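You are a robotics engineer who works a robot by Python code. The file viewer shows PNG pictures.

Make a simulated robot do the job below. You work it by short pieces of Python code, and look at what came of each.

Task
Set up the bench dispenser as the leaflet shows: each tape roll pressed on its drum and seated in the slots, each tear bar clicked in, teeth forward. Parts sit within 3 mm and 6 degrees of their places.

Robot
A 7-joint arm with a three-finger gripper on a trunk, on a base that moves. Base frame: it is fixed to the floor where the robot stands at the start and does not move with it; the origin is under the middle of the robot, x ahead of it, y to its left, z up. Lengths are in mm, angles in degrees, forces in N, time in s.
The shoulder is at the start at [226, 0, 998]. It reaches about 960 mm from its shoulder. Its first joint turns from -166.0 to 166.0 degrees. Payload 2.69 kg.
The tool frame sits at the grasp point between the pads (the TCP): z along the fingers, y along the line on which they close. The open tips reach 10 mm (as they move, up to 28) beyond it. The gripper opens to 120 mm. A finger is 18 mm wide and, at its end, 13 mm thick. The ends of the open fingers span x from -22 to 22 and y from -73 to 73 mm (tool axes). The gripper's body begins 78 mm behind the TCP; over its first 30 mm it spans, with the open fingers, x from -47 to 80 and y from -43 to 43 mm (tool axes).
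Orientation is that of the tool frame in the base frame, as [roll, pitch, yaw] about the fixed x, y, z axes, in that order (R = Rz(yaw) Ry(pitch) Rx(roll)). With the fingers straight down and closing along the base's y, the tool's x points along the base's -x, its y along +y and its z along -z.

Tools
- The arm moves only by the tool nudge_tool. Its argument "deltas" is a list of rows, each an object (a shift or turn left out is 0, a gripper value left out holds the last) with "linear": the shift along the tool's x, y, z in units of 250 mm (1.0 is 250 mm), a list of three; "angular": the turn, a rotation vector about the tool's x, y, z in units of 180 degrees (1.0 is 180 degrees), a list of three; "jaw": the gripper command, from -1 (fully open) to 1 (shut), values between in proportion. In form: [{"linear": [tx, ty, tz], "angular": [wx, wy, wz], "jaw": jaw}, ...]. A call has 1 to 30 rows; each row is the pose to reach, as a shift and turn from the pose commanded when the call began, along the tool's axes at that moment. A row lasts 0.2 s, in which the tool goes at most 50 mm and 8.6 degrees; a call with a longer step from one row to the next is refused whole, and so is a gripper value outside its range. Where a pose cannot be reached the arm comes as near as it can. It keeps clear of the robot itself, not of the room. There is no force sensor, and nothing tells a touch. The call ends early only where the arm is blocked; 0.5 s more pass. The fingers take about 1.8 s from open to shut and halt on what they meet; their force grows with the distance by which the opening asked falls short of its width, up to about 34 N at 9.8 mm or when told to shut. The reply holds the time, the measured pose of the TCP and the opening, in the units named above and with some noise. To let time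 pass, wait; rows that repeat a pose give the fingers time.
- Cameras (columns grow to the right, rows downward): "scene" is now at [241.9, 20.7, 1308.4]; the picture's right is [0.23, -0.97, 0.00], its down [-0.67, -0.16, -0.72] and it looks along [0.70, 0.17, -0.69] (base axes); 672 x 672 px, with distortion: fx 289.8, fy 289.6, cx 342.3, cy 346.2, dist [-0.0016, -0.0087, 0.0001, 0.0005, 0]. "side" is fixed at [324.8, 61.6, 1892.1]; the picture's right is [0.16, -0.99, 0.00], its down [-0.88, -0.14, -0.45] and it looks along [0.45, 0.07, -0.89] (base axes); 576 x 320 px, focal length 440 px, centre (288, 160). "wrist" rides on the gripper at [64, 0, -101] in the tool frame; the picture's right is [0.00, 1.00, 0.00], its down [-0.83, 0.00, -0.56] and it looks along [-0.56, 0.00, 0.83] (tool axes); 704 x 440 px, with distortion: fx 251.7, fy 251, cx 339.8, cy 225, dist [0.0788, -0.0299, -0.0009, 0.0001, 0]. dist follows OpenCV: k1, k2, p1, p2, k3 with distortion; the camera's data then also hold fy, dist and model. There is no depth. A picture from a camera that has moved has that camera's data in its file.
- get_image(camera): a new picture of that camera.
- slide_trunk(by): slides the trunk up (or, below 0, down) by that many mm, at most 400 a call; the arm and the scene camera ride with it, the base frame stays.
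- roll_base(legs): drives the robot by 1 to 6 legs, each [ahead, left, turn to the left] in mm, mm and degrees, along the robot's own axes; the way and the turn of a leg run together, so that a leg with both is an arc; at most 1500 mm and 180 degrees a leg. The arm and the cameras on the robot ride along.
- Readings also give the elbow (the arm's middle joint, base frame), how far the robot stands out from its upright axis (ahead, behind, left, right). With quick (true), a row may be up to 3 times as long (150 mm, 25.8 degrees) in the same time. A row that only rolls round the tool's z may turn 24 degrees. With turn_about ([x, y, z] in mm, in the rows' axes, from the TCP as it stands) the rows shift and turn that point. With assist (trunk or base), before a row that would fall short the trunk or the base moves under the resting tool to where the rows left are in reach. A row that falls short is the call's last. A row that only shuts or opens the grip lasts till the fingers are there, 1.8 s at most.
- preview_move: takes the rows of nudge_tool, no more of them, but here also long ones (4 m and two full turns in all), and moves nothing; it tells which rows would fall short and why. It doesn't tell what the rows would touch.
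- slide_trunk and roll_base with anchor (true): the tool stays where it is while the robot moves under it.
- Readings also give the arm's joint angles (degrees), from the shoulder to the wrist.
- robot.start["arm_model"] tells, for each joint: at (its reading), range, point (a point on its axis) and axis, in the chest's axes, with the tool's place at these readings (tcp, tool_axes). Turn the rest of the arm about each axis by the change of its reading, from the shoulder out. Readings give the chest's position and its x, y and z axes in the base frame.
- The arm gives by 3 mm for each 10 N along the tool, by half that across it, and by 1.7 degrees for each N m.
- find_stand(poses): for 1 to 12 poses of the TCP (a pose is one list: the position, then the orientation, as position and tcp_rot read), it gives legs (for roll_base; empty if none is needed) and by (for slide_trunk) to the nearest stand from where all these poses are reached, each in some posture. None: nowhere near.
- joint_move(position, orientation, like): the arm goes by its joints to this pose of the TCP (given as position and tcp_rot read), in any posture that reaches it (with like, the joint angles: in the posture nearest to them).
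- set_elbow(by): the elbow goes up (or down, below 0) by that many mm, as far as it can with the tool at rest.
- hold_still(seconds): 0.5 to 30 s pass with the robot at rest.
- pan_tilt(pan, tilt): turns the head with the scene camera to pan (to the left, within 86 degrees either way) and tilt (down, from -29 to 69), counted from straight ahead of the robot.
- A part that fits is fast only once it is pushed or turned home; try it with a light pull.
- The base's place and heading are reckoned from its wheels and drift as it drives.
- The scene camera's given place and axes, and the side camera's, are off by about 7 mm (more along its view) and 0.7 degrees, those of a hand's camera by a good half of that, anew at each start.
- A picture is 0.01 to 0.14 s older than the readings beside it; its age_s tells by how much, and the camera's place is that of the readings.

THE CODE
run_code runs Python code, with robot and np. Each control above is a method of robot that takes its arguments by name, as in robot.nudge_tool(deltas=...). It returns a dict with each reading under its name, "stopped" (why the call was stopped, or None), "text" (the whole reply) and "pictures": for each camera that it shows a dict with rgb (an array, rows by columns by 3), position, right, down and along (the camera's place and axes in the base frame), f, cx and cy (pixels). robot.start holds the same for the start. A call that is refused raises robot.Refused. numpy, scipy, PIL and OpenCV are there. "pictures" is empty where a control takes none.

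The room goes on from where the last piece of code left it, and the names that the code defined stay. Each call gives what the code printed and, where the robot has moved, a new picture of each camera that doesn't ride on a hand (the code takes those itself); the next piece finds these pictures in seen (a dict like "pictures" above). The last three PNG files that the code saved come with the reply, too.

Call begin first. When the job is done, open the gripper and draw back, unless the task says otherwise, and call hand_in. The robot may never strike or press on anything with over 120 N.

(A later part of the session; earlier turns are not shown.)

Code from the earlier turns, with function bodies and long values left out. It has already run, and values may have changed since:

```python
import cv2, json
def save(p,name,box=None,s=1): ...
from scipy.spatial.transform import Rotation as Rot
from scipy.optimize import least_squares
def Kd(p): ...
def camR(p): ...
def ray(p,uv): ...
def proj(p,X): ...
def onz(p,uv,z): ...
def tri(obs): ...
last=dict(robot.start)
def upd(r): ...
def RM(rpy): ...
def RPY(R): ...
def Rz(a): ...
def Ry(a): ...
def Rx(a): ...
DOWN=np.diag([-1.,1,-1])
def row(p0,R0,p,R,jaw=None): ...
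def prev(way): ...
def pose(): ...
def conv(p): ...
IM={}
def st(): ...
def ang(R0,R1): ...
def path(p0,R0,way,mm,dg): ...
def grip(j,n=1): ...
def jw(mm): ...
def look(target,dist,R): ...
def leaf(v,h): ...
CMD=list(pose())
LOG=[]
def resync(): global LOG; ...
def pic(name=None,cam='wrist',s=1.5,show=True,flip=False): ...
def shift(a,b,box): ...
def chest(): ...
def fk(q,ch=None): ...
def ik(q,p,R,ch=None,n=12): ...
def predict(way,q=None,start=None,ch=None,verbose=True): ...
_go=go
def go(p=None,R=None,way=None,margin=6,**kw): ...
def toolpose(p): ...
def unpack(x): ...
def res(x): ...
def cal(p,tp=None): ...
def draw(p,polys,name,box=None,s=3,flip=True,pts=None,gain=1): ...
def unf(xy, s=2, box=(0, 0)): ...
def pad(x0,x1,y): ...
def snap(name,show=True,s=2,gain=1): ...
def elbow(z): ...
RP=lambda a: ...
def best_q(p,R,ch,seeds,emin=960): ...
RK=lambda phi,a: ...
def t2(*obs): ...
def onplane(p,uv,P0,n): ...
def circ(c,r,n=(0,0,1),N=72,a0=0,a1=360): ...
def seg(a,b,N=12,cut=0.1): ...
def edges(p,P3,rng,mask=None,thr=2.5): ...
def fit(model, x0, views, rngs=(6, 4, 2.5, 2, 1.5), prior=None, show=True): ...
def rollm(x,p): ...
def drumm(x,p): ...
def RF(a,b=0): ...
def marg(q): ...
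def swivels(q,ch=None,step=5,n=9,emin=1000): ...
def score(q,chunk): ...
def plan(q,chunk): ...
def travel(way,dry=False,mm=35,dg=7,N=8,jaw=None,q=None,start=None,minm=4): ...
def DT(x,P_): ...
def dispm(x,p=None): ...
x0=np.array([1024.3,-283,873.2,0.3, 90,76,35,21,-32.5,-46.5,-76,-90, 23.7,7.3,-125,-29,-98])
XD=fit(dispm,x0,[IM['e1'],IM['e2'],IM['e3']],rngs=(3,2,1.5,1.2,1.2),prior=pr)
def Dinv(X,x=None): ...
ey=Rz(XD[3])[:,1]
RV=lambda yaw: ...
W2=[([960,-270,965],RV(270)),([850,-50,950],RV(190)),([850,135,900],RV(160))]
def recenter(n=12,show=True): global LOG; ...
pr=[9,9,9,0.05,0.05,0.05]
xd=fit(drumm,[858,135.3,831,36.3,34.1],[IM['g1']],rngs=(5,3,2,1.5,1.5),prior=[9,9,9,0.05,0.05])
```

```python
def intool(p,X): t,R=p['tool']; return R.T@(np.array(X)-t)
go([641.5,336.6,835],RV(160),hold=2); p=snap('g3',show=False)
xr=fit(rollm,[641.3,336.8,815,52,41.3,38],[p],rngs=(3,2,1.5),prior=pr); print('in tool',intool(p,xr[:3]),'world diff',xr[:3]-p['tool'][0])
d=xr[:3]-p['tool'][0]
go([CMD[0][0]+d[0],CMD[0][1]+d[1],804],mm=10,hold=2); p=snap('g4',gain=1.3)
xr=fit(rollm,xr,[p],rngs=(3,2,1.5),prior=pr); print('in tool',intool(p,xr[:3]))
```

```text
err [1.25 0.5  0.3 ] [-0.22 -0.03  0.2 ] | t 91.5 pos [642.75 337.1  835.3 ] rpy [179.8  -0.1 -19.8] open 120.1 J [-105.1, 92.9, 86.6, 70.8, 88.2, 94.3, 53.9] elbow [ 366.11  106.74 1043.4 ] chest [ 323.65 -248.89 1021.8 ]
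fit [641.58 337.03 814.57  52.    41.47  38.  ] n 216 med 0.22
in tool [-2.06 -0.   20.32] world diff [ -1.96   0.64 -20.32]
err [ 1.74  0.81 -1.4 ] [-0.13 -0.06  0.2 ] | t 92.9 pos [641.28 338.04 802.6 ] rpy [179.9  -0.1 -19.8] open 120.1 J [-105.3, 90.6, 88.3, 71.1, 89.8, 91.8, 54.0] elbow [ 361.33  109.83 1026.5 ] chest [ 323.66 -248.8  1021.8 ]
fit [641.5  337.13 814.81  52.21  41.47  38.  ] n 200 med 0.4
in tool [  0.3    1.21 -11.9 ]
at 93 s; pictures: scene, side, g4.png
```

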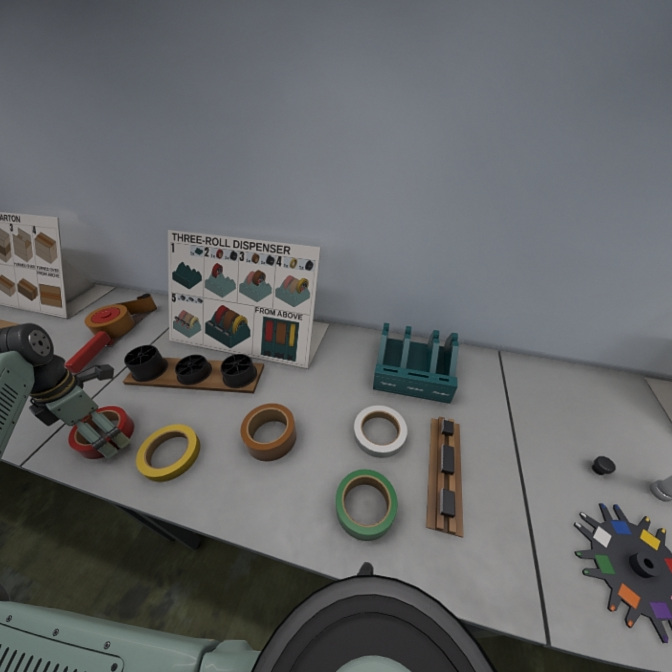

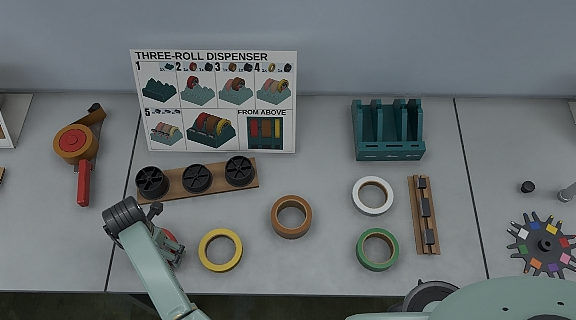

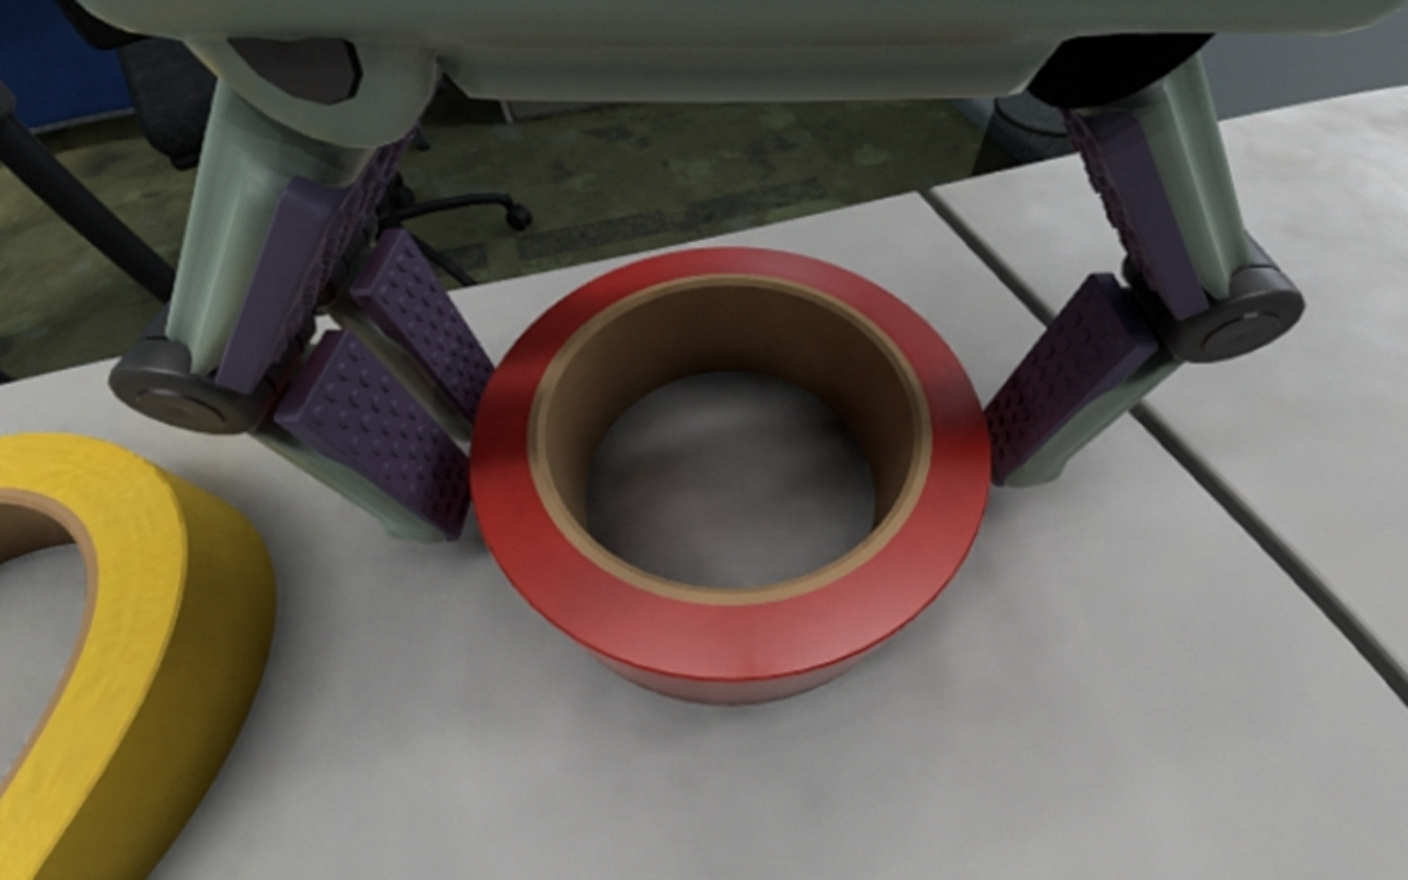

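```python
def mv(d,**kw): return go(CMD[0]+np.array(d,float),**kw)
def close_on(w):
    for o in (w+5,w,w-4,w-12): 
        upd(robot.nudge_tool(deltas=[{'jaw':jw(o)}]))
    upd(robot.nudge_tool(deltas=[{'jaw':1.0}])); print('opening',last['opening'])
mv([-0.4,-0.9,0.5],quiet=True)
close_on(104)
mv([0,0,80],mm=20,hold=2)
p=snap('g5',gain=1.3)
def TF(p): 
    q=cal(p,(np.zeros(3),np.eye(3))); return q
def nrm(a,b): return np.array([np.tan(np.radians(a)),np.tan(np.radians(b)),1.])/np.linalg.norm([np.tan(np.radians(a)),np.tan(np.radians(b)),1.])
def heldm(ro,w):
    def m(x,p=None):
        n=nrm(x[3],x[4]);c=x[:3]
        return [circ(c,ro,n),circ(c,41.4,n),circ(c,38,n),circ(c+n*w,38,n,30,120,240)]
    return m
q=TF(p); xh=fit(heldm(52.1,36),[0,0,-12,0,0],[q],rngs=(5,3,2,1.5))
draw(q,heldm(52.1,36)(xh),'a.png',(200,100,530,380),3.5,gain=1.3);
```

```text
opening 103.8
err [ 1.79  0.14 -0.9 ] [-0.19  0.07  0.2 ] | t 97.4 pos [640.93 336.48 883.6 ] rpy [179.8   0.  -19.8] open 103.8 J [-104.6, 96.8, 84.4, 69.0, 85.4, 97.7, 54.6] elbow [ 366.78  106.53 1071.  ] chest [ 323.78 -248.71 1021.8 ]
fit [  0.55   0.28 -10.69  -1.03  -0.19] n 206 med 0.34
at 97 s; pictures: scene, side, g5.png, a.png
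```

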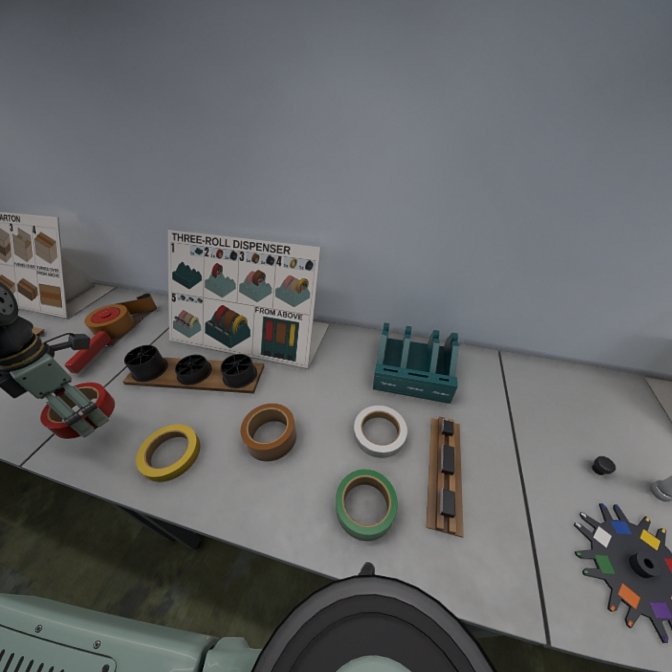

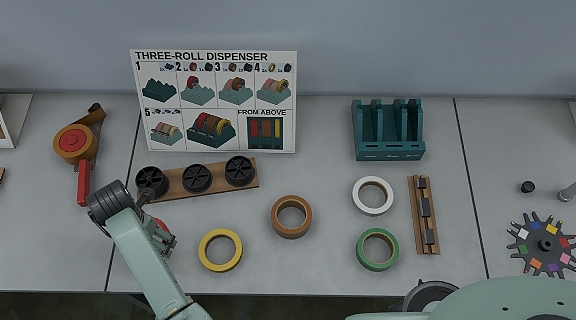

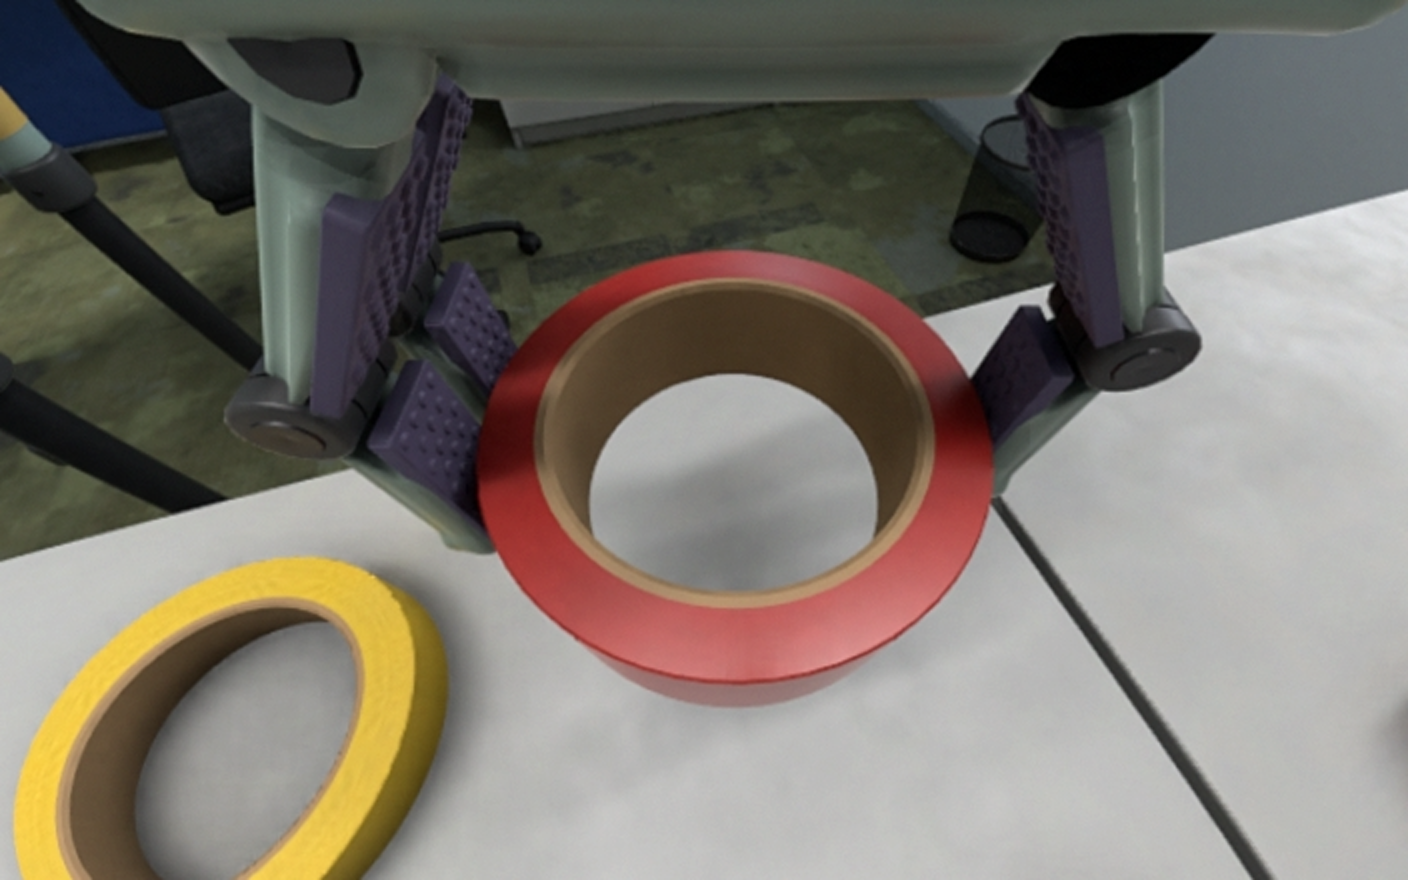

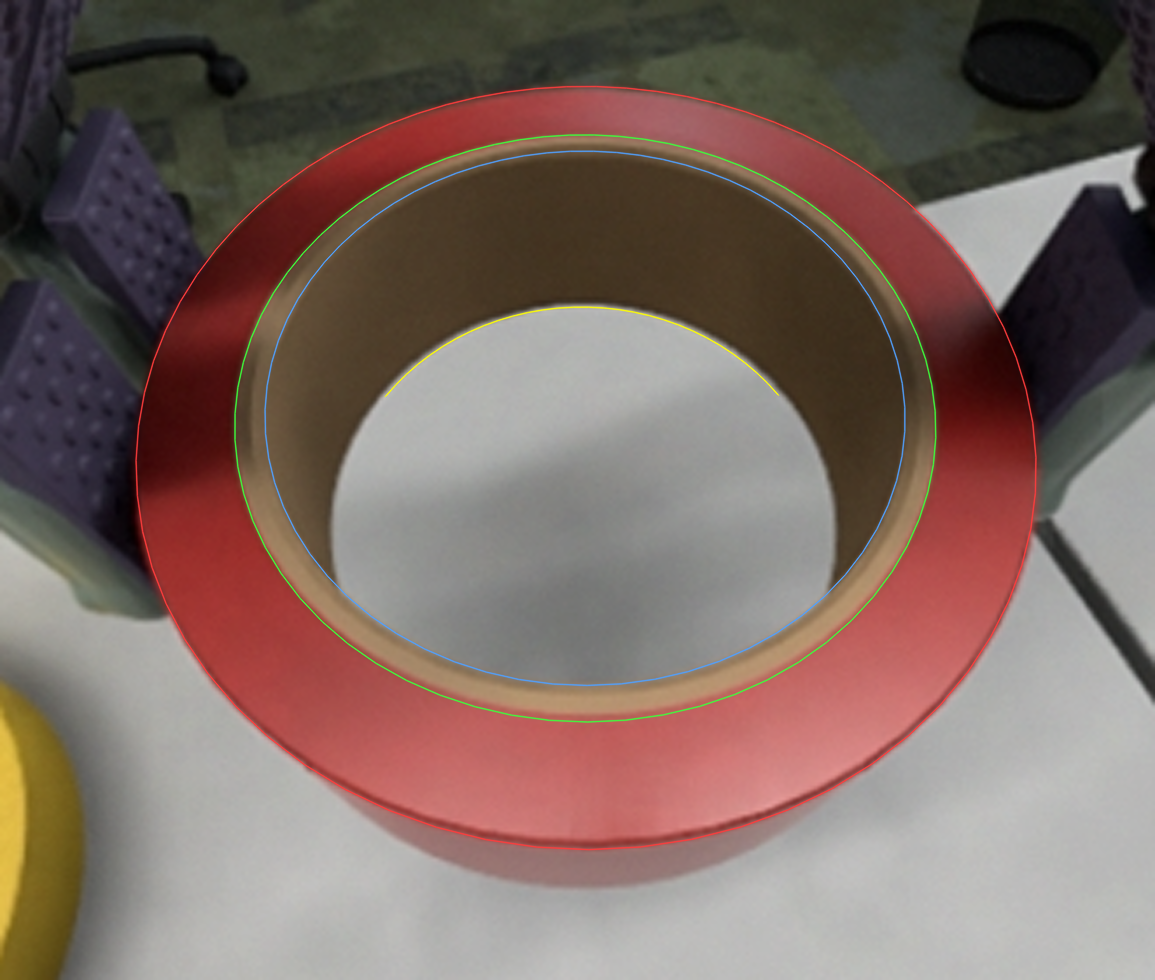

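```python
travel([([856.5,135.8,885],RV(160))]); recenter(6)
go([856.7,135.8,864],RV(160),mm=10,hold=2); p=snap('g6',show=False)
def boremask(q,xh,w):
    n=nrm(xh[3],xh[4]);m=np.zeros((440,704),np.uint8);m2=m.copy()
    cv2.fillPoly(m,[np.round(proj(q,circ(xh[:3],37,n))).astype(np.int32)],255)
    cv2.fillPoly(m2,[np.round(proj(q,circ(xh[:3]+n*w,37.0,n))).astype(np.int32)],255)
    return m&m2
q=TF(p); q['mask']=boremask(q,xh,36)
c=intool(p,[856.7,135.8,830]); print(c)
xd=fit(drumm,[*c,36.3,34.1],[q],rngs=(4,3,2,1.5),prior=[9,9,0.5,0.05,0.05])
draw(q,drumm(xd,0)+[circ(xd[:3]-[0,0,7],4),circ(xd[:3],7)],'a.png',(270,150,470,380),5,gain=2.2);
```

```text
err [ 1.37  2.3  -1.7 ] [-0.22 -0.03  0.2 ] | t 100.5 pos [857.87 138.1  883.3 ] rpy [179.8  -0.1 -19.8] open 103.8 J [-83.3, 97.4, 84.1, 82.0, 83.3, 96.8, 20.2] elbow [ 496.83  102.34 1069.3 ] chest [ 323.68 -248.7  1022.1 ]
recenter [ 1.59  1.62 -0.65 -0.14 -0.01  0.18] n 6 rms 0.5911951638586909
err [-0.4   0.12 -2.2 ] [-0.09  0.03 -0.3 ] | t 101.6 pos [856.3  135.92 861.8 ] rpy [179.9   0.  -20.3] open 103.8 J [-83.8, 95.9, 85.4, 83.6, 84.5, 95.2, 20.0] elbow [ 495.74  105.04 1063.4 ] chest [ 323.78 -248.71 1022.1 ]
[-0.18  0.32 32.6 ]
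fit [-0.32 -1.3  32.64 36.3  36.29] n 95 med 0.14
at 102 s; pictures: scene, side, a.png
```

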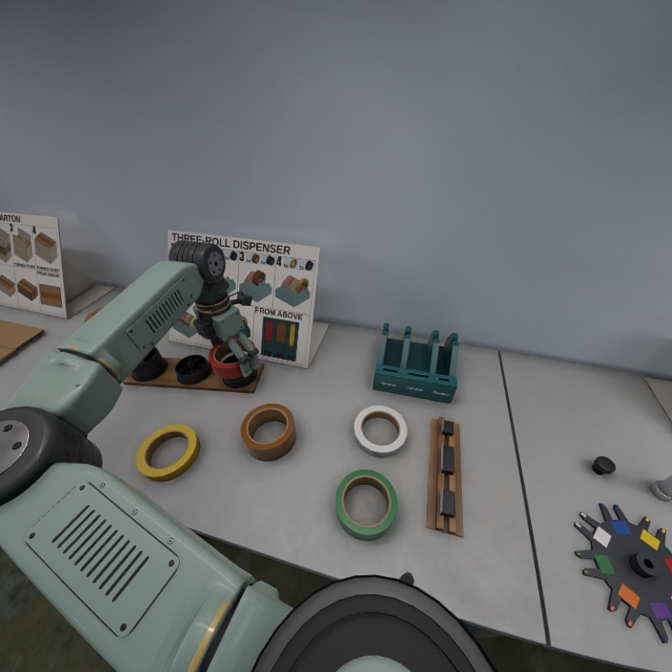

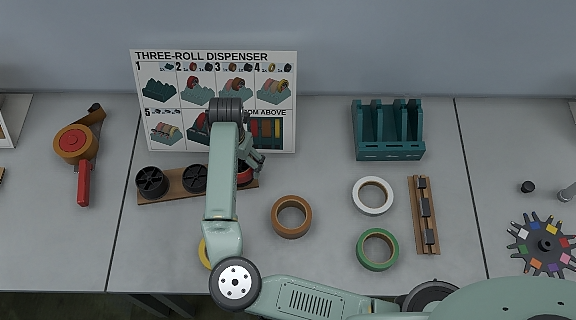

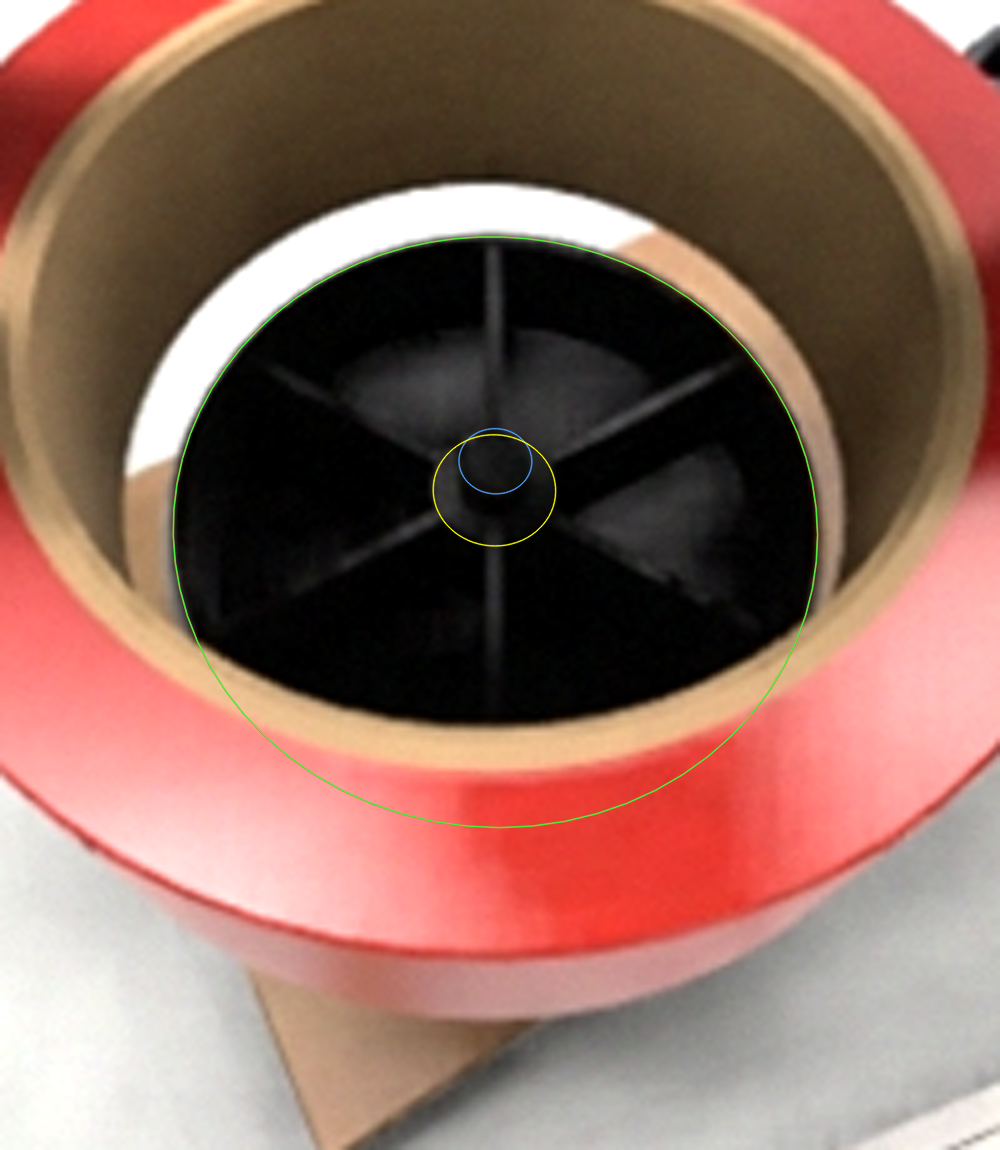

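```python
def mt(d,**kw): return go(CMD[0]+CMD[1]@np.array(d,float),**kw)
mt([-0.2,-1.45,4.5],mm=4,hold=2); p=snap('g7',show=False)
q=TF(p); q['mask']=boremask(q,xh,36)
c=intool(p,[856.7,135.8,830]); print(c)
xd=fit(lambda x,p:[circ(x[:3],36.3)],c,[q],rngs=(3,2,1.5),prior=[9,9,0.5])
a=draw(q,[circ(xd[:3],36.3),circ(xd[:3]-[0,0,7],4)],None,(270,150,470,330),4,gain=2.2)
ims=[a]
for i in range(2):
    mt([0,0,6],mm=3,hold=2,log=False); p=snap('g8',show=False)
    ims.append(draw(TF(p),[],None,(270,150,470,330),4,gain=2.2))
    xh2=fit(heldm(52.1,36),xh,[TF(p)],rngs=(3,2,1.5))
save(np.hstack(ims),'a.png',None,0.7)
```

```text
err [-0.18  0.73 -1.6 ] [-0.09  0.03 -0.3 ] | t 102.5 pos [856.83 137.96 857.9 ] rpy [179.9   0.  -20.3] open 103.8 J [-83.8, 95.6, 85.7, 83.4, 84.8, 95.0, 20.2] elbow [ 498.51  104.   1058.9 ] chest [ 323.78 -248.71 1022.1 ]
[-0.07  1.35 28.8 ]
fit [-0.11  0.07 28.86] n 48 med 0.12
err [ 0.99 -1.48 -2.2 ] [-0.09  0.03 -0.3 ] | t 103.5 pos [858.   135.75 851.3 ] rpy [179.9   0.  -20.3] open 103.8 J [-83.8, 95.2, 86.1, 83.6, 85.2, 94.5, 20.1] elbow [ 499.06  103.   1057.1 ] chest [ 323.76 -248.81 1022.1 ]
fit [  0.47   0.32 -10.9    0.04  -0.3 ] n 222 med 0.45
err [-0.43 -0.24 -1.3 ] [-0.09  0.03 -0.3 ] | t 104.4 pos [856.58 136.99 846.2 ] rpy [179.9   0.  -20.3] open 103.8 J [-83.9, 94.8, 86.5, 83.7, 85.5, 94.0, 20.1] elbow [ 494.86  105.89 1052.7 ] chest [ 323.78 -248.71 1022.1 ]
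fit [  0.44   0.33 -10.89   0.01  -0.36] n 225 med 0.42
at 104 s; pictures: scene, side, a.png
```

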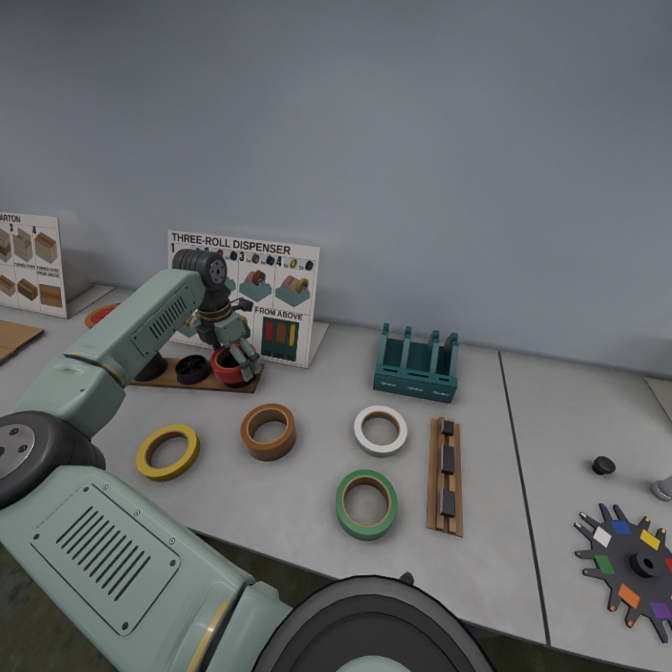

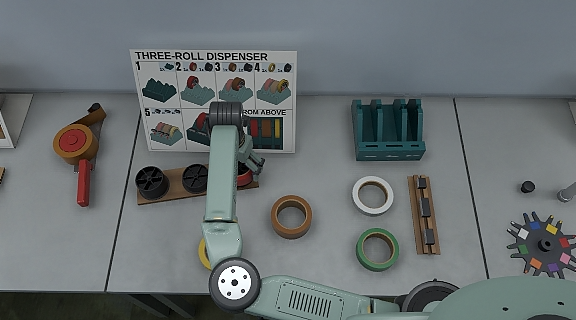

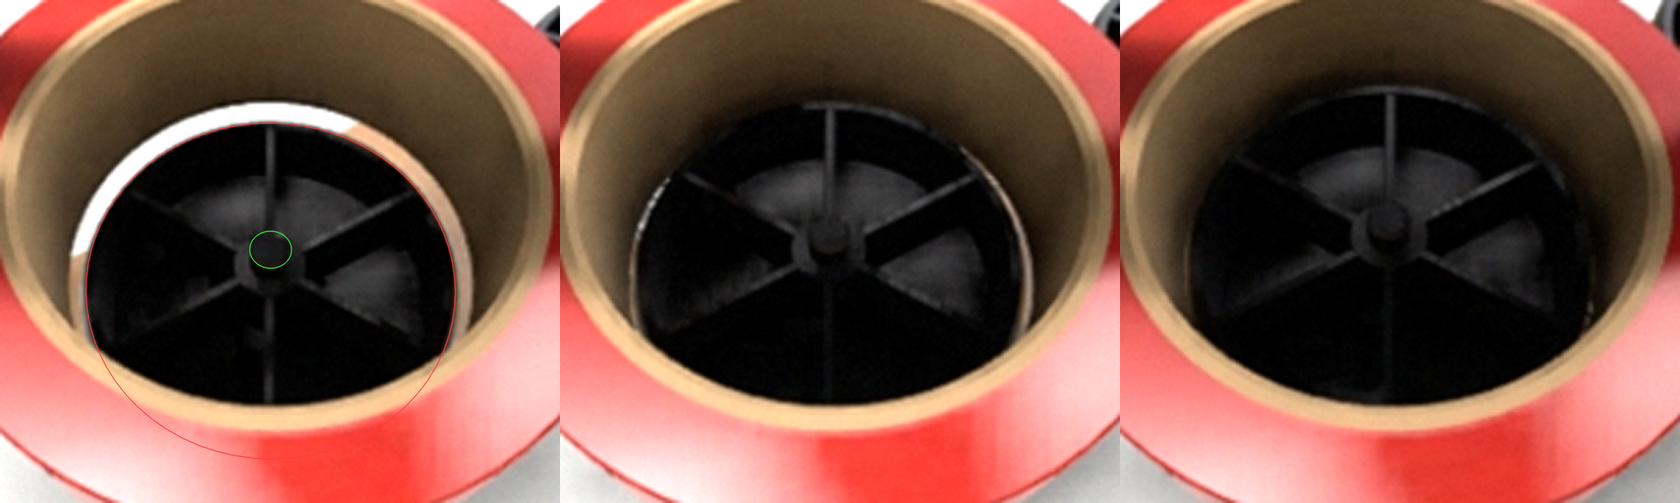

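```python
def step_down(dz,name='tmp',ro=52.1,w=36,xh0=None):
    _go(CMD[0]+[0,0,-dz],CMD[1],mm=3,hold=2,log=False,quiet=True); p=snap(name,show=False)
    s=f"cmd z {CMD[0][2]:.1f} tool-cmd {p['tool'][0]-CMD[0]} open {last['opening']}"
    if xh0 is not None: s+=f" held {fit(heldm(ro,w),xh0,[TF(p)],rngs=(4,3,2,1.5),show=False)}"
    print(s); return p
ims=[]
for dz in (10,8,5,4,3):
    p=step_down(dz,xh0=xh); ims.append(draw(TF(p),[],None,(250,110,490,330),2.5,gain=2.2))
    if (p['tool'][0]-CMD[0])[2]>4: break
save(np.hstack(ims[-3:]),'a.png')
```

```text
cmd z 837.5 tool-cmd [-0.22 -0.96 -0.17] open 103.8 held [  0.32   0.34 -10.9    0.05  -0.45]
cmd z 829.5 tool-cmd [-0.01 -0.41 -0.74] open 103.8 held [  0.27   0.33 -10.89   0.1   -0.45]
cmd z 824.5 tool-cmd [ 1.15  0.08 -0.53] open 103.8 held [  0.27   0.32 -10.93   0.16  -0.39]
cmd z 820.5 tool-cmd [ 0.62 -0.17 -0.99] open 103.8 held [  0.29   0.35 -10.85   0.03  -0.55]
cmd z 817.5 tool-cmd [0.64 0.48 0.55] open 103.8 held [  0.29   0.35 -11.03   0.27  -0.45]
at 109 s; pictures: scene, side, a.png
```

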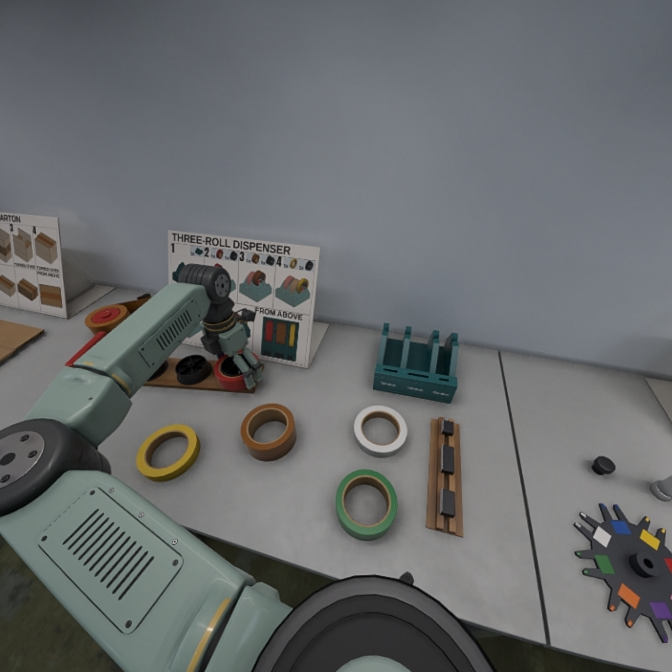

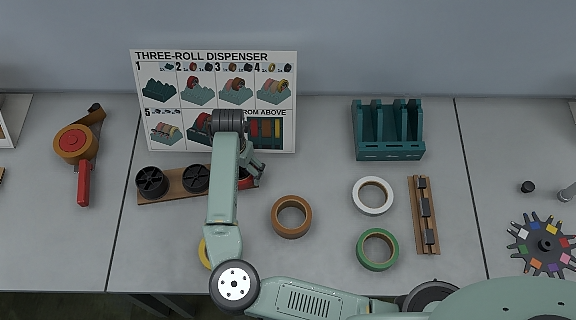

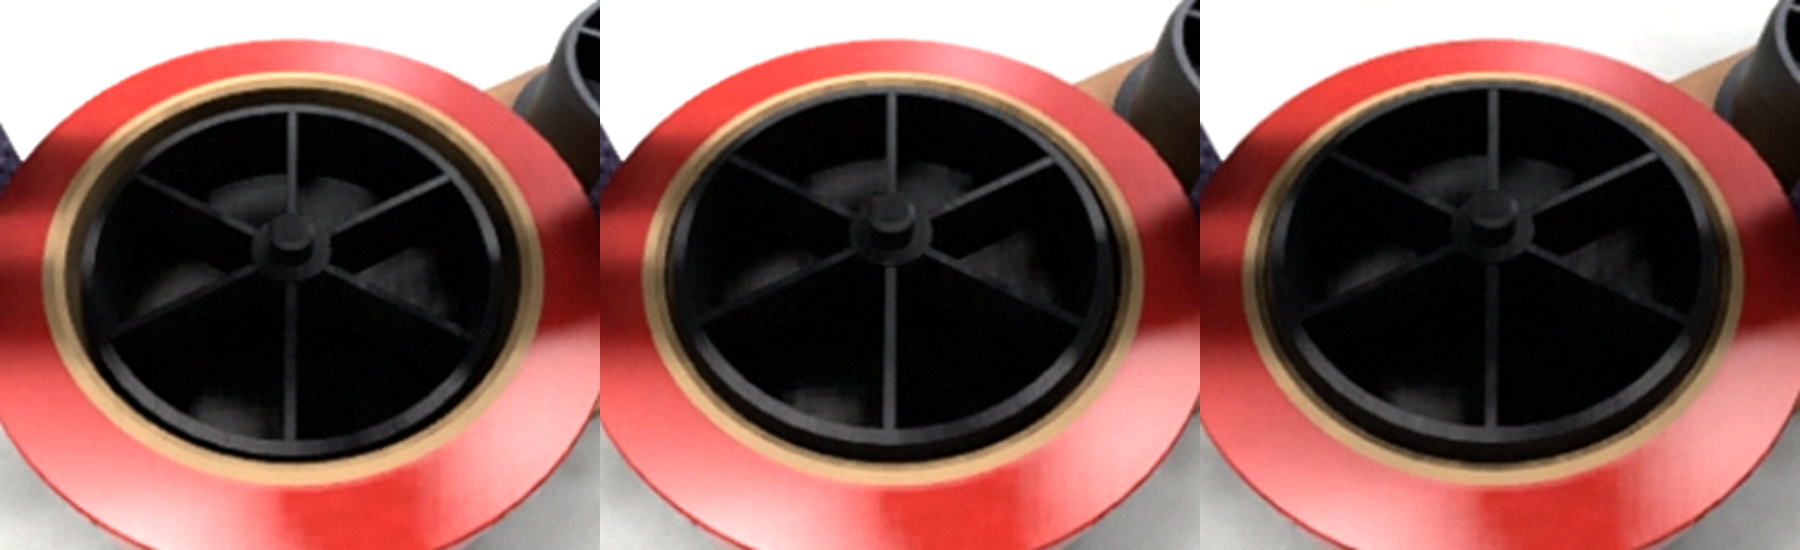

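```python
def asm(ro):
    def m(x,p=None):
        n=nrm(x[3],x[4]);c=x[:3];d=c-n*x[5]
        return [circ(c,ro,n),circ(d,34.1,n),circ(d,36.3,n,30,-60,60),circ(c,41.2,n)]
    return m
def meas(p,ro,x0):
    return fit(asm(ro),x0,[TF(p)],rngs=(3,2,1.5,1.2),show=False)
xa=meas(p,52.1,[0.3,0.35,-11,0.2,-0.4,1.5]);print(xa)
ims=[draw(TF(p),asm(52.1)(xa),None,(250,110,490,330),2.5,gain=2.2)]
for dz in (2,2,2,2):
    p=step_down(dz); xa=meas(p,52.1,xa); print('   ',xa); ims.append(draw(TF(p),[],None,(250,110,490,330),2.5,gain=2.2))
save(np.hstack([ims[0],ims[2],ims[-1]]),'a.png')
```

```text
[  0.43   0.33 -11.45   0.61  -0.29   1.84]
cmd z 815.5 tool-cmd [0.6  0.44 2.55] open 103.8
    [  0.43   0.33 -11.47   0.59  -0.28   1.83]
cmd z 813.5 tool-cmd [0.63 0.43 4.52] open 103.8
    [  0.44   0.32 -11.48   0.6   -0.24   1.83]
cmd z 811.5 tool-cmd [ 0.55 -0.42  6.16] open 103.8
    [  0.48   0.31 -11.51   0.49  -0.23   1.81]
cmd z 809.5 tool-cmd [ 0.57 -0.41  8.12] open 103.8
    [  0.5    0.32 -11.52   0.43  -0.23   1.81]
at 112 s; pictures: scene, side, a.png
```

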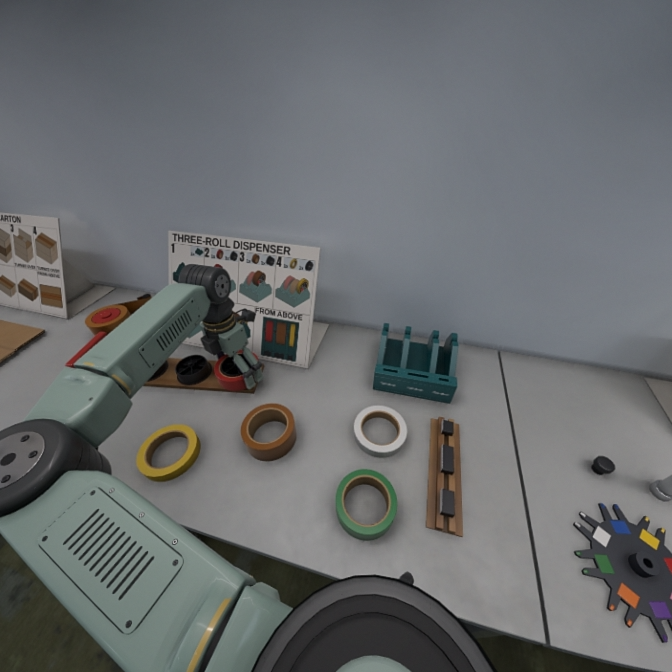

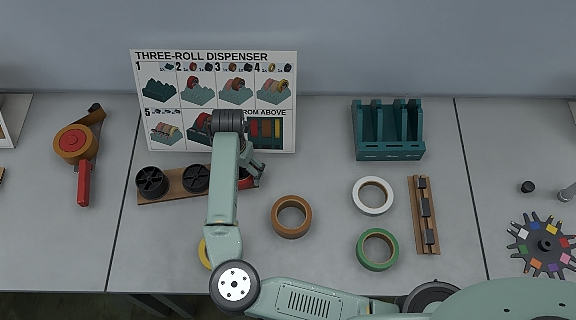

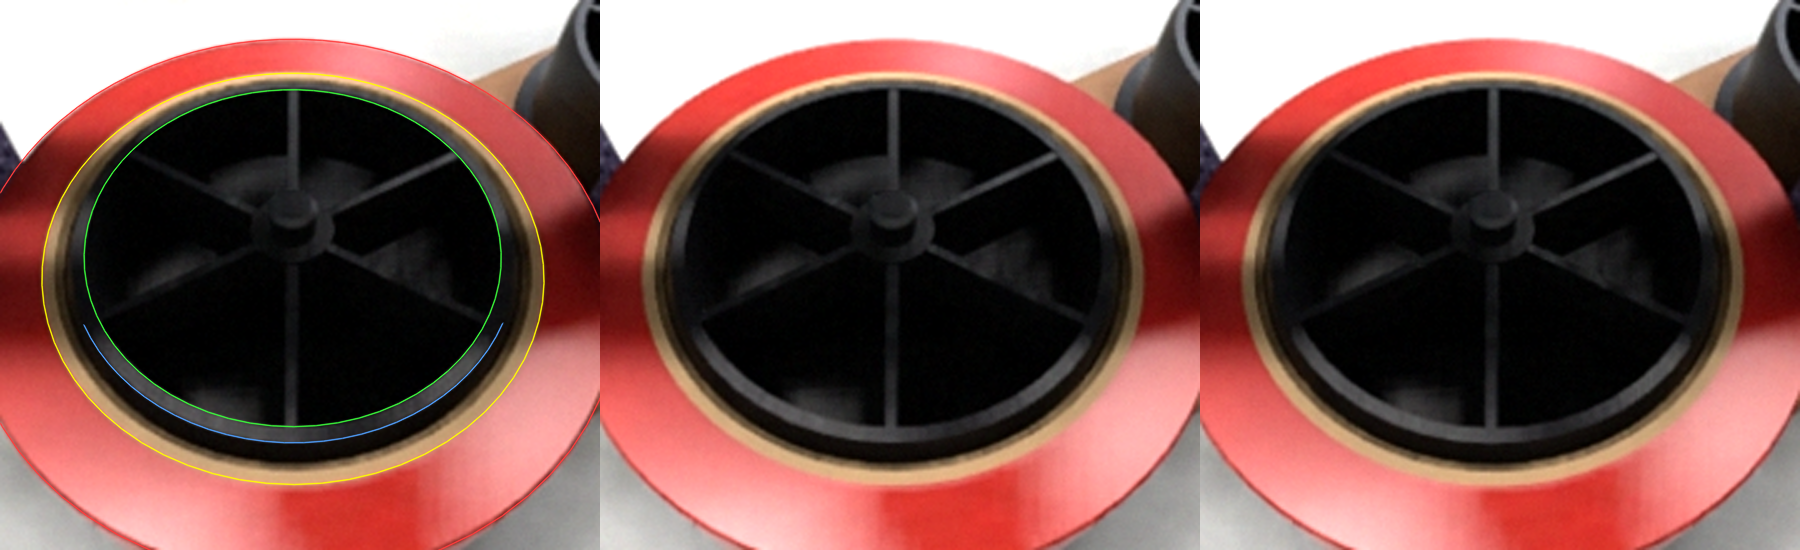

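```python
for dz in (-9,-4):
    p=step_down(dz); xa=meas(p,52.1,xa); print('   ',xa)
draw(TF(p),[],'a.png',(250,110,490,330),3,gain=2.2);
```

```text
cmd z 818.5 tool-cmd [ 0.19 -0.62 -0.45] open 103.8
    [  0.49   0.31 -11.49   0.43  -0.25   1.79]
cmd z 822.5 tool-cmd [ 0.66 -0.62 -0.41] open 103.8
    [  0.5    0.33 -11.49   0.46  -0.28   1.79]
at 114 s; pictures: scene, side, a.png
```

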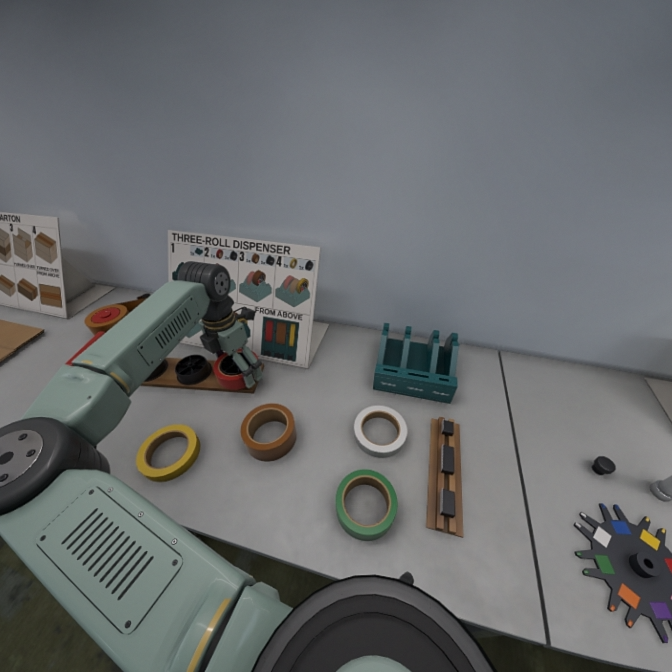

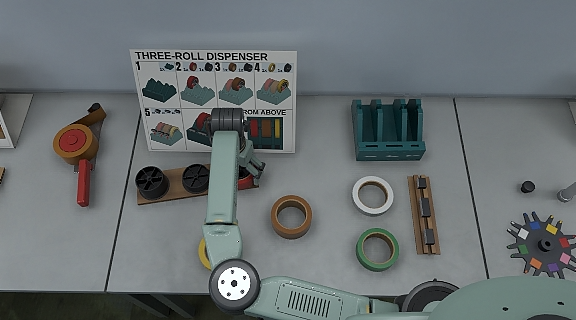

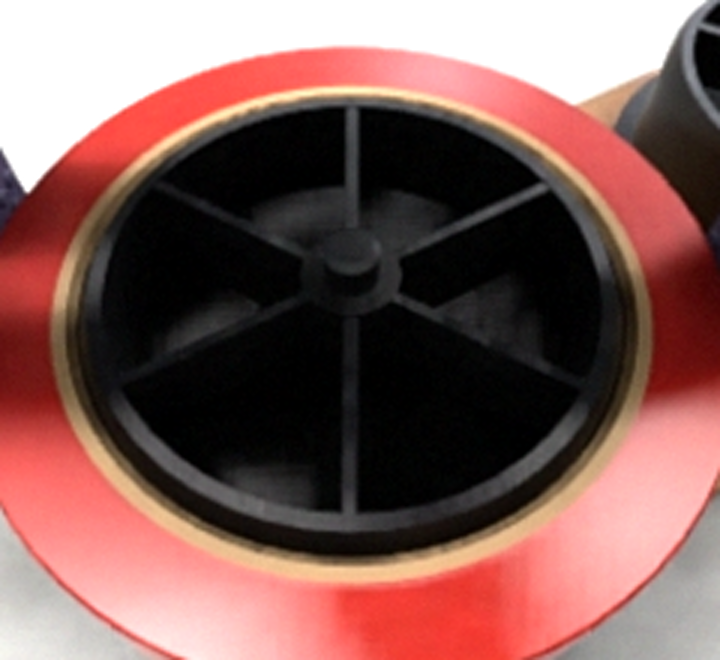

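```python
p=step_down(4.6); RC_=p['tool'][0]+p['tool'][1]@np.array([0.5,0.3,-11.3]); print('roll top centre',RC_)
grip(jw(112)); grip(-1)
mv([0,0,75],mm=15,hold=2); p=snap('h1',show=False)
xr=fit(lambda x,p:[circ(x[:3],52.1),circ(x[:3]+[0,0,1.8],34.1),circ(x[:3],41.2)],RC_,[p],rngs=(3,2,1.5))
def zt(o): return np.interp(o,[0,40,70,90,104,111,120],[26,28,25,21,16.4,14,10])
def box(x,y,z,st_=3):
    g=[np.linspace(a,b,max(2,int(abs(b-a)/st_)+1)) for a,b in(x,y,z)]
    P_=np.stack(np.meshgrid(*g),-1).reshape(-1,3)
    return P_
def hand(o):
    h=o/2;t=zt(o)
    f=[box((-9,9),(-h-13,-h),(t-50,t),2),box((4,22),(h,h+13),(t-50,t),2),box((-22,-4),(h,h+13),(t-50,t),2),box((-11,11),(-h-19,-h),(t-70,t-48)),box((-24,24),(h,h+19),(t-70,t-48))]
    return {'fingers':np.vstack(f),'body':box((-47,47),(-60,60),(-170,-78),6),'cam':box((55,100),(-25,25),(-135,-88),5)}
from matplotlib.path import Path as MP
PROF=np.array([[-96,-95],[-96,-52.8],[-23.7,0],[23.7,0],[61.5,-53],[61.5,-95]])
FACES=np.array([90.6,76.7,35.0,21.1,-32.6,-46.6,-76.4,-90.5])
def sd_poly(P2,poly):
    d=np.full(len(P2),1e9)
    for a,b in zip(poly,np.roll(poly,-1,0)):
        t=np.clip((P2-a)@(b-a)/((b-a)@(b-a)),0,1); d=np.minimum(d,np.linalg.norm(P2-a-t[:,None]*(b-a),axis=1))
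    return np.where(MP(poly).contains_points(P2),-d,d)
def sd_ext(d1,d2): return np.where((d1>0)&(d2>0),np.hypot(d1,d2),np.maximum(d1,d2))
BAY={'red':(55.85,36,52.1),'brown':(-5.75,48,53.8),'yellow':(-61.5,24,55.3)}
def sd_disp(Pw,rolls=()):
    Q=Dinv(Pw); dp=sd_poly(Q[:,[0,2]],PROF); d=np.full(len(Q),1e9)
    for i in range(4): d=np.minimum(d,sd_ext(dp,np.maximum(Q[:,1]-FACES[2*i],FACES[2*i+1]-Q[:,1])))
    d=np.minimum(d,sd_ext(sd_poly(Q[:,[0,2]],np.array([[-124.6,-95],[-124.6,-28.7],[-96.9,-28.7],[-96.9,-95]])),np.abs(Q[:,1])-90.6))
    for k in rolls:
        y,w,ro=BAY[k]; d=np.minimum(d,sd_ext(np.hypot(Q[:,0],Q[:,2]+19)-ro,np.abs(Q[:,1]-y)-w/2))
    return d
def clear(t,R,o,rolls=()):
    return {k:round(float(sd_disp(P_@R.T+t,rolls).min()),1) for k,P_ in hand(o).items()}
for k,h0,rolls in [('red',10.5,()),('brown',8,('red',)),('yellow',5,('red','brown'))]:
    y,w,ro=BAY[k]
    for a,b,z0 in [(35,0,5),(35,4,5),(35,4,8),(38,4,6)]:
        t=DT(XD,np.array([0,y,-19])+Ry(-b)@np.array([0,-h0,z0]))
        print(k,a,b,z0,clear(t,Rz(XD[3])@RF(a,b),2*ro,rolls),clear(t,Rz(XD[3])@RF(a,b),120,rolls))
```

```text
cmd z 817.9 tool-cmd [ 0.64 -0.78  0.93] open 103.8
roll top centre [858.01 136.01 830.13]
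opening 112.0
opening 119.9
err [-0.1 -0.7 -0.1] [-0.09  0.03 -0.4 ] | t 117.9 pos [856.91 136.53 892.8 ] rpy [179.9   0.  -20.4] open 119.9 J [-83.4, 98.4, 83.9, 82.0, 82.3, 97.0, 20.8] elbow [ 499.75   97.12 1077.9 ] chest [ 324.03 -249.06 1022.2 ]
fit [858.46 136.57 828.38] n 203 med 0.28
Traceback (most recent call last):
  File "code41", line 15, in <module>
    from matplotlib.path import Path as MP
ModuleNotFoundError: No module named 'matplotlib'
at 118 s; pictures: scene, side
```

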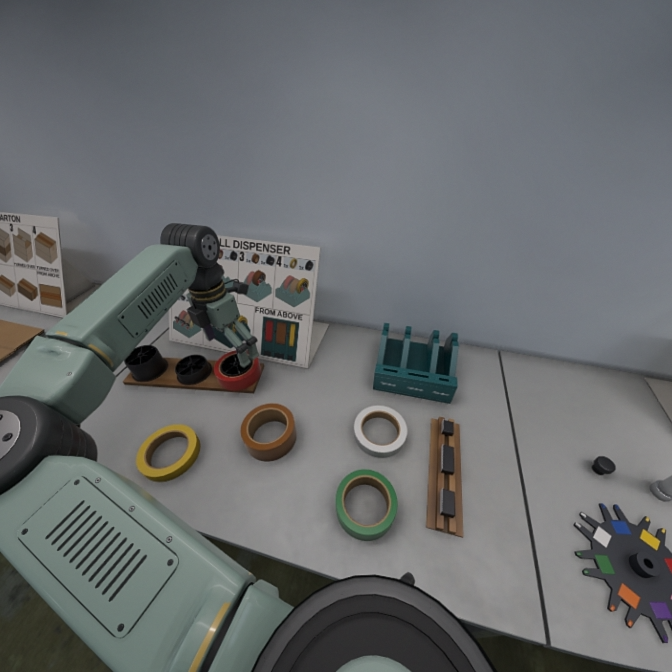

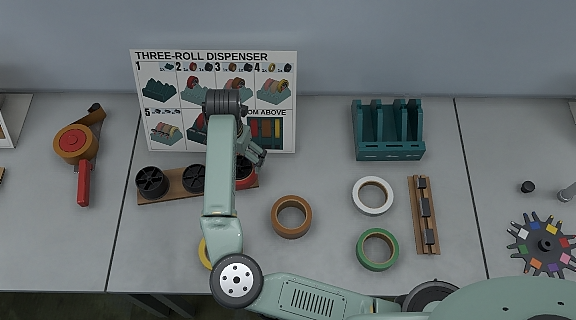

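```python
PROF=np.array([[-96,-95],[-96,-52.8],[-23.7,0],[23.7,0],[61.5,-53],[61.5,-95]])
FACES=np.array([90.6,76.7,35.0,21.1,-32.6,-46.6,-76.4,-90.5])
def sd_poly(P2,poly):
    d=np.full(len(P2),1e9);cr=[]
    for a,b in zip(poly,np.roll(poly,-1,0)):
        t=np.clip((P2-a)@(b-a)/((b-a)@(b-a)),0,1); d=np.minimum(d,np.linalg.norm(P2-a-t[:,None]*(b-a),axis=1))
        cr.append((b-a)[0]*(P2-a)[:,1]-(b-a)[1]*(P2-a)[:,0])
    cr=np.array(cr); ins=(cr>0).all(0)|(cr<0).all(0)
    return np.where(ins,-d,d)
def sd_ext(d1,d2): return np.where((d1>0)&(d2>0),np.hypot(d1,d2),np.maximum(d1,d2))
BAY={'red':(55.85,36,52.1),'brown':(-5.75,48,53.8),'yellow':(-61.5,24,55.3)}
def sd_disp(Pw,rolls=()):
    Q=Dinv(Pw); dp=sd_poly(Q[:,[0,2]],PROF); d=np.full(len(Q),1e9)
    for i in range(4): d=np.minimum(d,sd_ext(dp,np.maximum(Q[:,1]-FACES[2*i],FACES[2*i+1]-Q[:,1])))
    d=np.minimum(d,sd_ext(sd_poly(Q[:,[0,2]],np.array([[-124.6,-95],[-124.6,-28.7],[-96.9,-28.7],[-96.9,-95]])),np.abs(Q[:,1])-90.6))
    for k in rolls:
        y,w,ro=BAY[k]; d=np.minimum(d,sd_ext(np.hypot(Q[:,0],Q[:,2]+19)-ro,np.abs(Q[:,1]-y)-w/2))
    return d
def clear(t,R,o,rolls=()):
    return {k:round(float(sd_disp(P_@R.T+t,rolls).min()),1) for k,P_ in hand(o).items()}
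for k,h0,rolls in [('red',10.5,()),('brown',8,('red',)),('yellow',5,('red','brown'))]:
    y,w,ro=BAY[k]
    for a,b,z0 in [(35,0,5),(35,3,5),(35,3,8),(35,0,8),(38,3,6)]:
        t=DT(XD,np.array([0,y,-19])+Ry(-b)@np.array([0,-h0,z0]))
        print(k,a,b,z0,clear(t,Rz(XD[3])@RF(a,b),2*ro,rolls),clear(t,Rz(XD[3])@RF(a,b),120,rolls))
def RKF(phi,a): return Rz(phi)@Rx(-90)@RF(a)
def pickpose(c,phi,a,h0,z0): return np.array(c)+Rz(phi)@Rx(-90)@np.array([0,-h0,z0]),RKF(phi,a)
tp,Rp=pickpose([858.2,136.3,811],102,35,10.5,7); print(tp,Rp)
W3=[([830,130,930],RV(130)),(tp+[-10,0,100],Rp),(tp+[0,0,45],Rp),(tp,Rp)]
q=travel(W3,dry=True)
print('place')
W4=[(tp+[0,0,110],Rp),([830,60,950],RV(110)),([900,-150,965],RV(230)),([985,-235,965],RV(270)),([1023,-237,945],RF(35,3)),([1023,-237,862],RF(35,3))]
travel(W4,dry=True,q=q,start=(tp,Rp));
```

```text
red 35 0 5 {'fingers': 1.0, 'body': 22.9, 'cam': 89.8} {'fingers': 6.2, 'body': 22.9, 'cam': 89.8}
red 35 3 5 {'fingers': 1.8, 'body': 21.8, 'cam': 88.6} {'fingers': 4.5, 'body': 21.8, 'cam': 88.6}
red 35 3 8 {'fingers': 3.4, 'body': 24.8, 'cam': 91.6} {'fingers': 6.1, 'body': 24.8, 'cam': 91.6}
red 35 0 8 {'fingers': 2.4, 'body': 25.9, 'cam': 92.8} {'fingers': 7.8, 'body': 25.9, 'cam': 92.8}
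red 38 3 6 {'fingers': 2.2, 'body': 18.4, 'cam': 89.0} {'fingers': 5.1, 'body': 18.4, 'cam': 89.0}
brown 35 0 5 {'fingers': 7.5, 'body': 23.8, 'cam': 79.0} {'fingers': 11.4, 'body': 23.8, 'cam': 79.0}
brown 35 3 5 {'fingers': 8.8, 'body': 22.7, 'cam': 79.0} {'fingers': 11.0, 'body': 22.7, 'cam': 79.0}
brown 35 3 8 {'fingers': 10.4, 'body': 25.6, 'cam': 81.5} {'fingers': 12.6, 'body': 25.6, 'cam': 81.5}
brown 35 0 8 {'fingers': 8.9, 'body': 26.7, 'cam': 81.5} {'fingers': 12.9, 'body': 26.7, 'cam': 81.5}
brown 38 3 6 {'fingers': 8.9, 'body': 20.2, 'cam': 83.4} {'fingers': 11.2, 'body': 20.2, 'cam': 83.4}
yellow 35 0 5 {'fingers': 3.5, 'body': 52.8, 'cam': 69.1} {'fingers': 5.8, 'body': 52.8, 'cam': 69.1}
yellow 35 3 5 {'fingers': 2.5, 'body': 51.8, 'cam': 69.1} {'fingers': 4.2, 'body': 51.8, 'cam': 69.1}
yellow 35 3 8 {'fingers': 4.1, 'body': 54.3, 'cam': 71.6} {'fingers': 5.7, 'body': 54.3, 'cam': 71.6}
yellow 35 0 8 {'fingers': 5.3, 'body': 55.3, 'cam': 71.6} {'fingers': 7.4, 'body': 55.3, 'cam': 71.6}
yellow 38 3 6 {'fingers': 3.0, 'body': 52.0, 'cam': 73.0} {'fingers': 4.8, 'body': 52.0, 'cam': 73.0}
[851.35 134.84 821.5 ] [[-0.56 -0.21  0.8 ]
 [-0.12  0.98  0.17]
 [-0.82  0.   -0.57]]
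   None [-91. 101.  79.  96.  88.  95.  62.] 14 1082
   None [-105.   97.   80.  118.  110.   73.  100.] 22 1069
   None [-116.   88.   88.  121.  112.   41.  154.] 17 1009
   1082 [-115.   91.  101.  119.  124.   30.  143.] 27 1022
place
   1006 [-110.  107.   86.  122.  105.   52.  117.] 17 1029
   1055 [-92. 103.  77. 106.  88.  92.  77.] 21 1065
   None [-84. 107.  80.  98.  72.  97.  26.] 15 1112
   1101 [-74. 108.  79. 101.  70.  97. -40.] 13 1105
   1110 [ -59.  110.   82.   95.   69.   96. -102.] 14 1115
   1121 [ -33.  112.   95.   78.   85.  105. -133.] 10 1125
   None [ -26.  107.  106.   78.   95.  103. -139.] 7 1117
at 118 s; pictures: none, as the robot has not moved
```

```python
travel(W3[:3]); p=snap('h2',gain=1.5)
```

```text
err [-0.42  0.41 -0.6 ] [-0.1   0.18 -0.18] | t 125.2 pos [850.93 135.25 865.9 ] rpy [-179.9   54.8 -168.1] open 119.9 J [-115.6, 88.9, 91.3, 120.4, 114.2, 38.0, 151.8] elbow [ 301.15   87.87 1005.7 ] chest [ 323.81 -247.91 1014.6 ]
at 125 s; pictures: scene, side, h2.png
```

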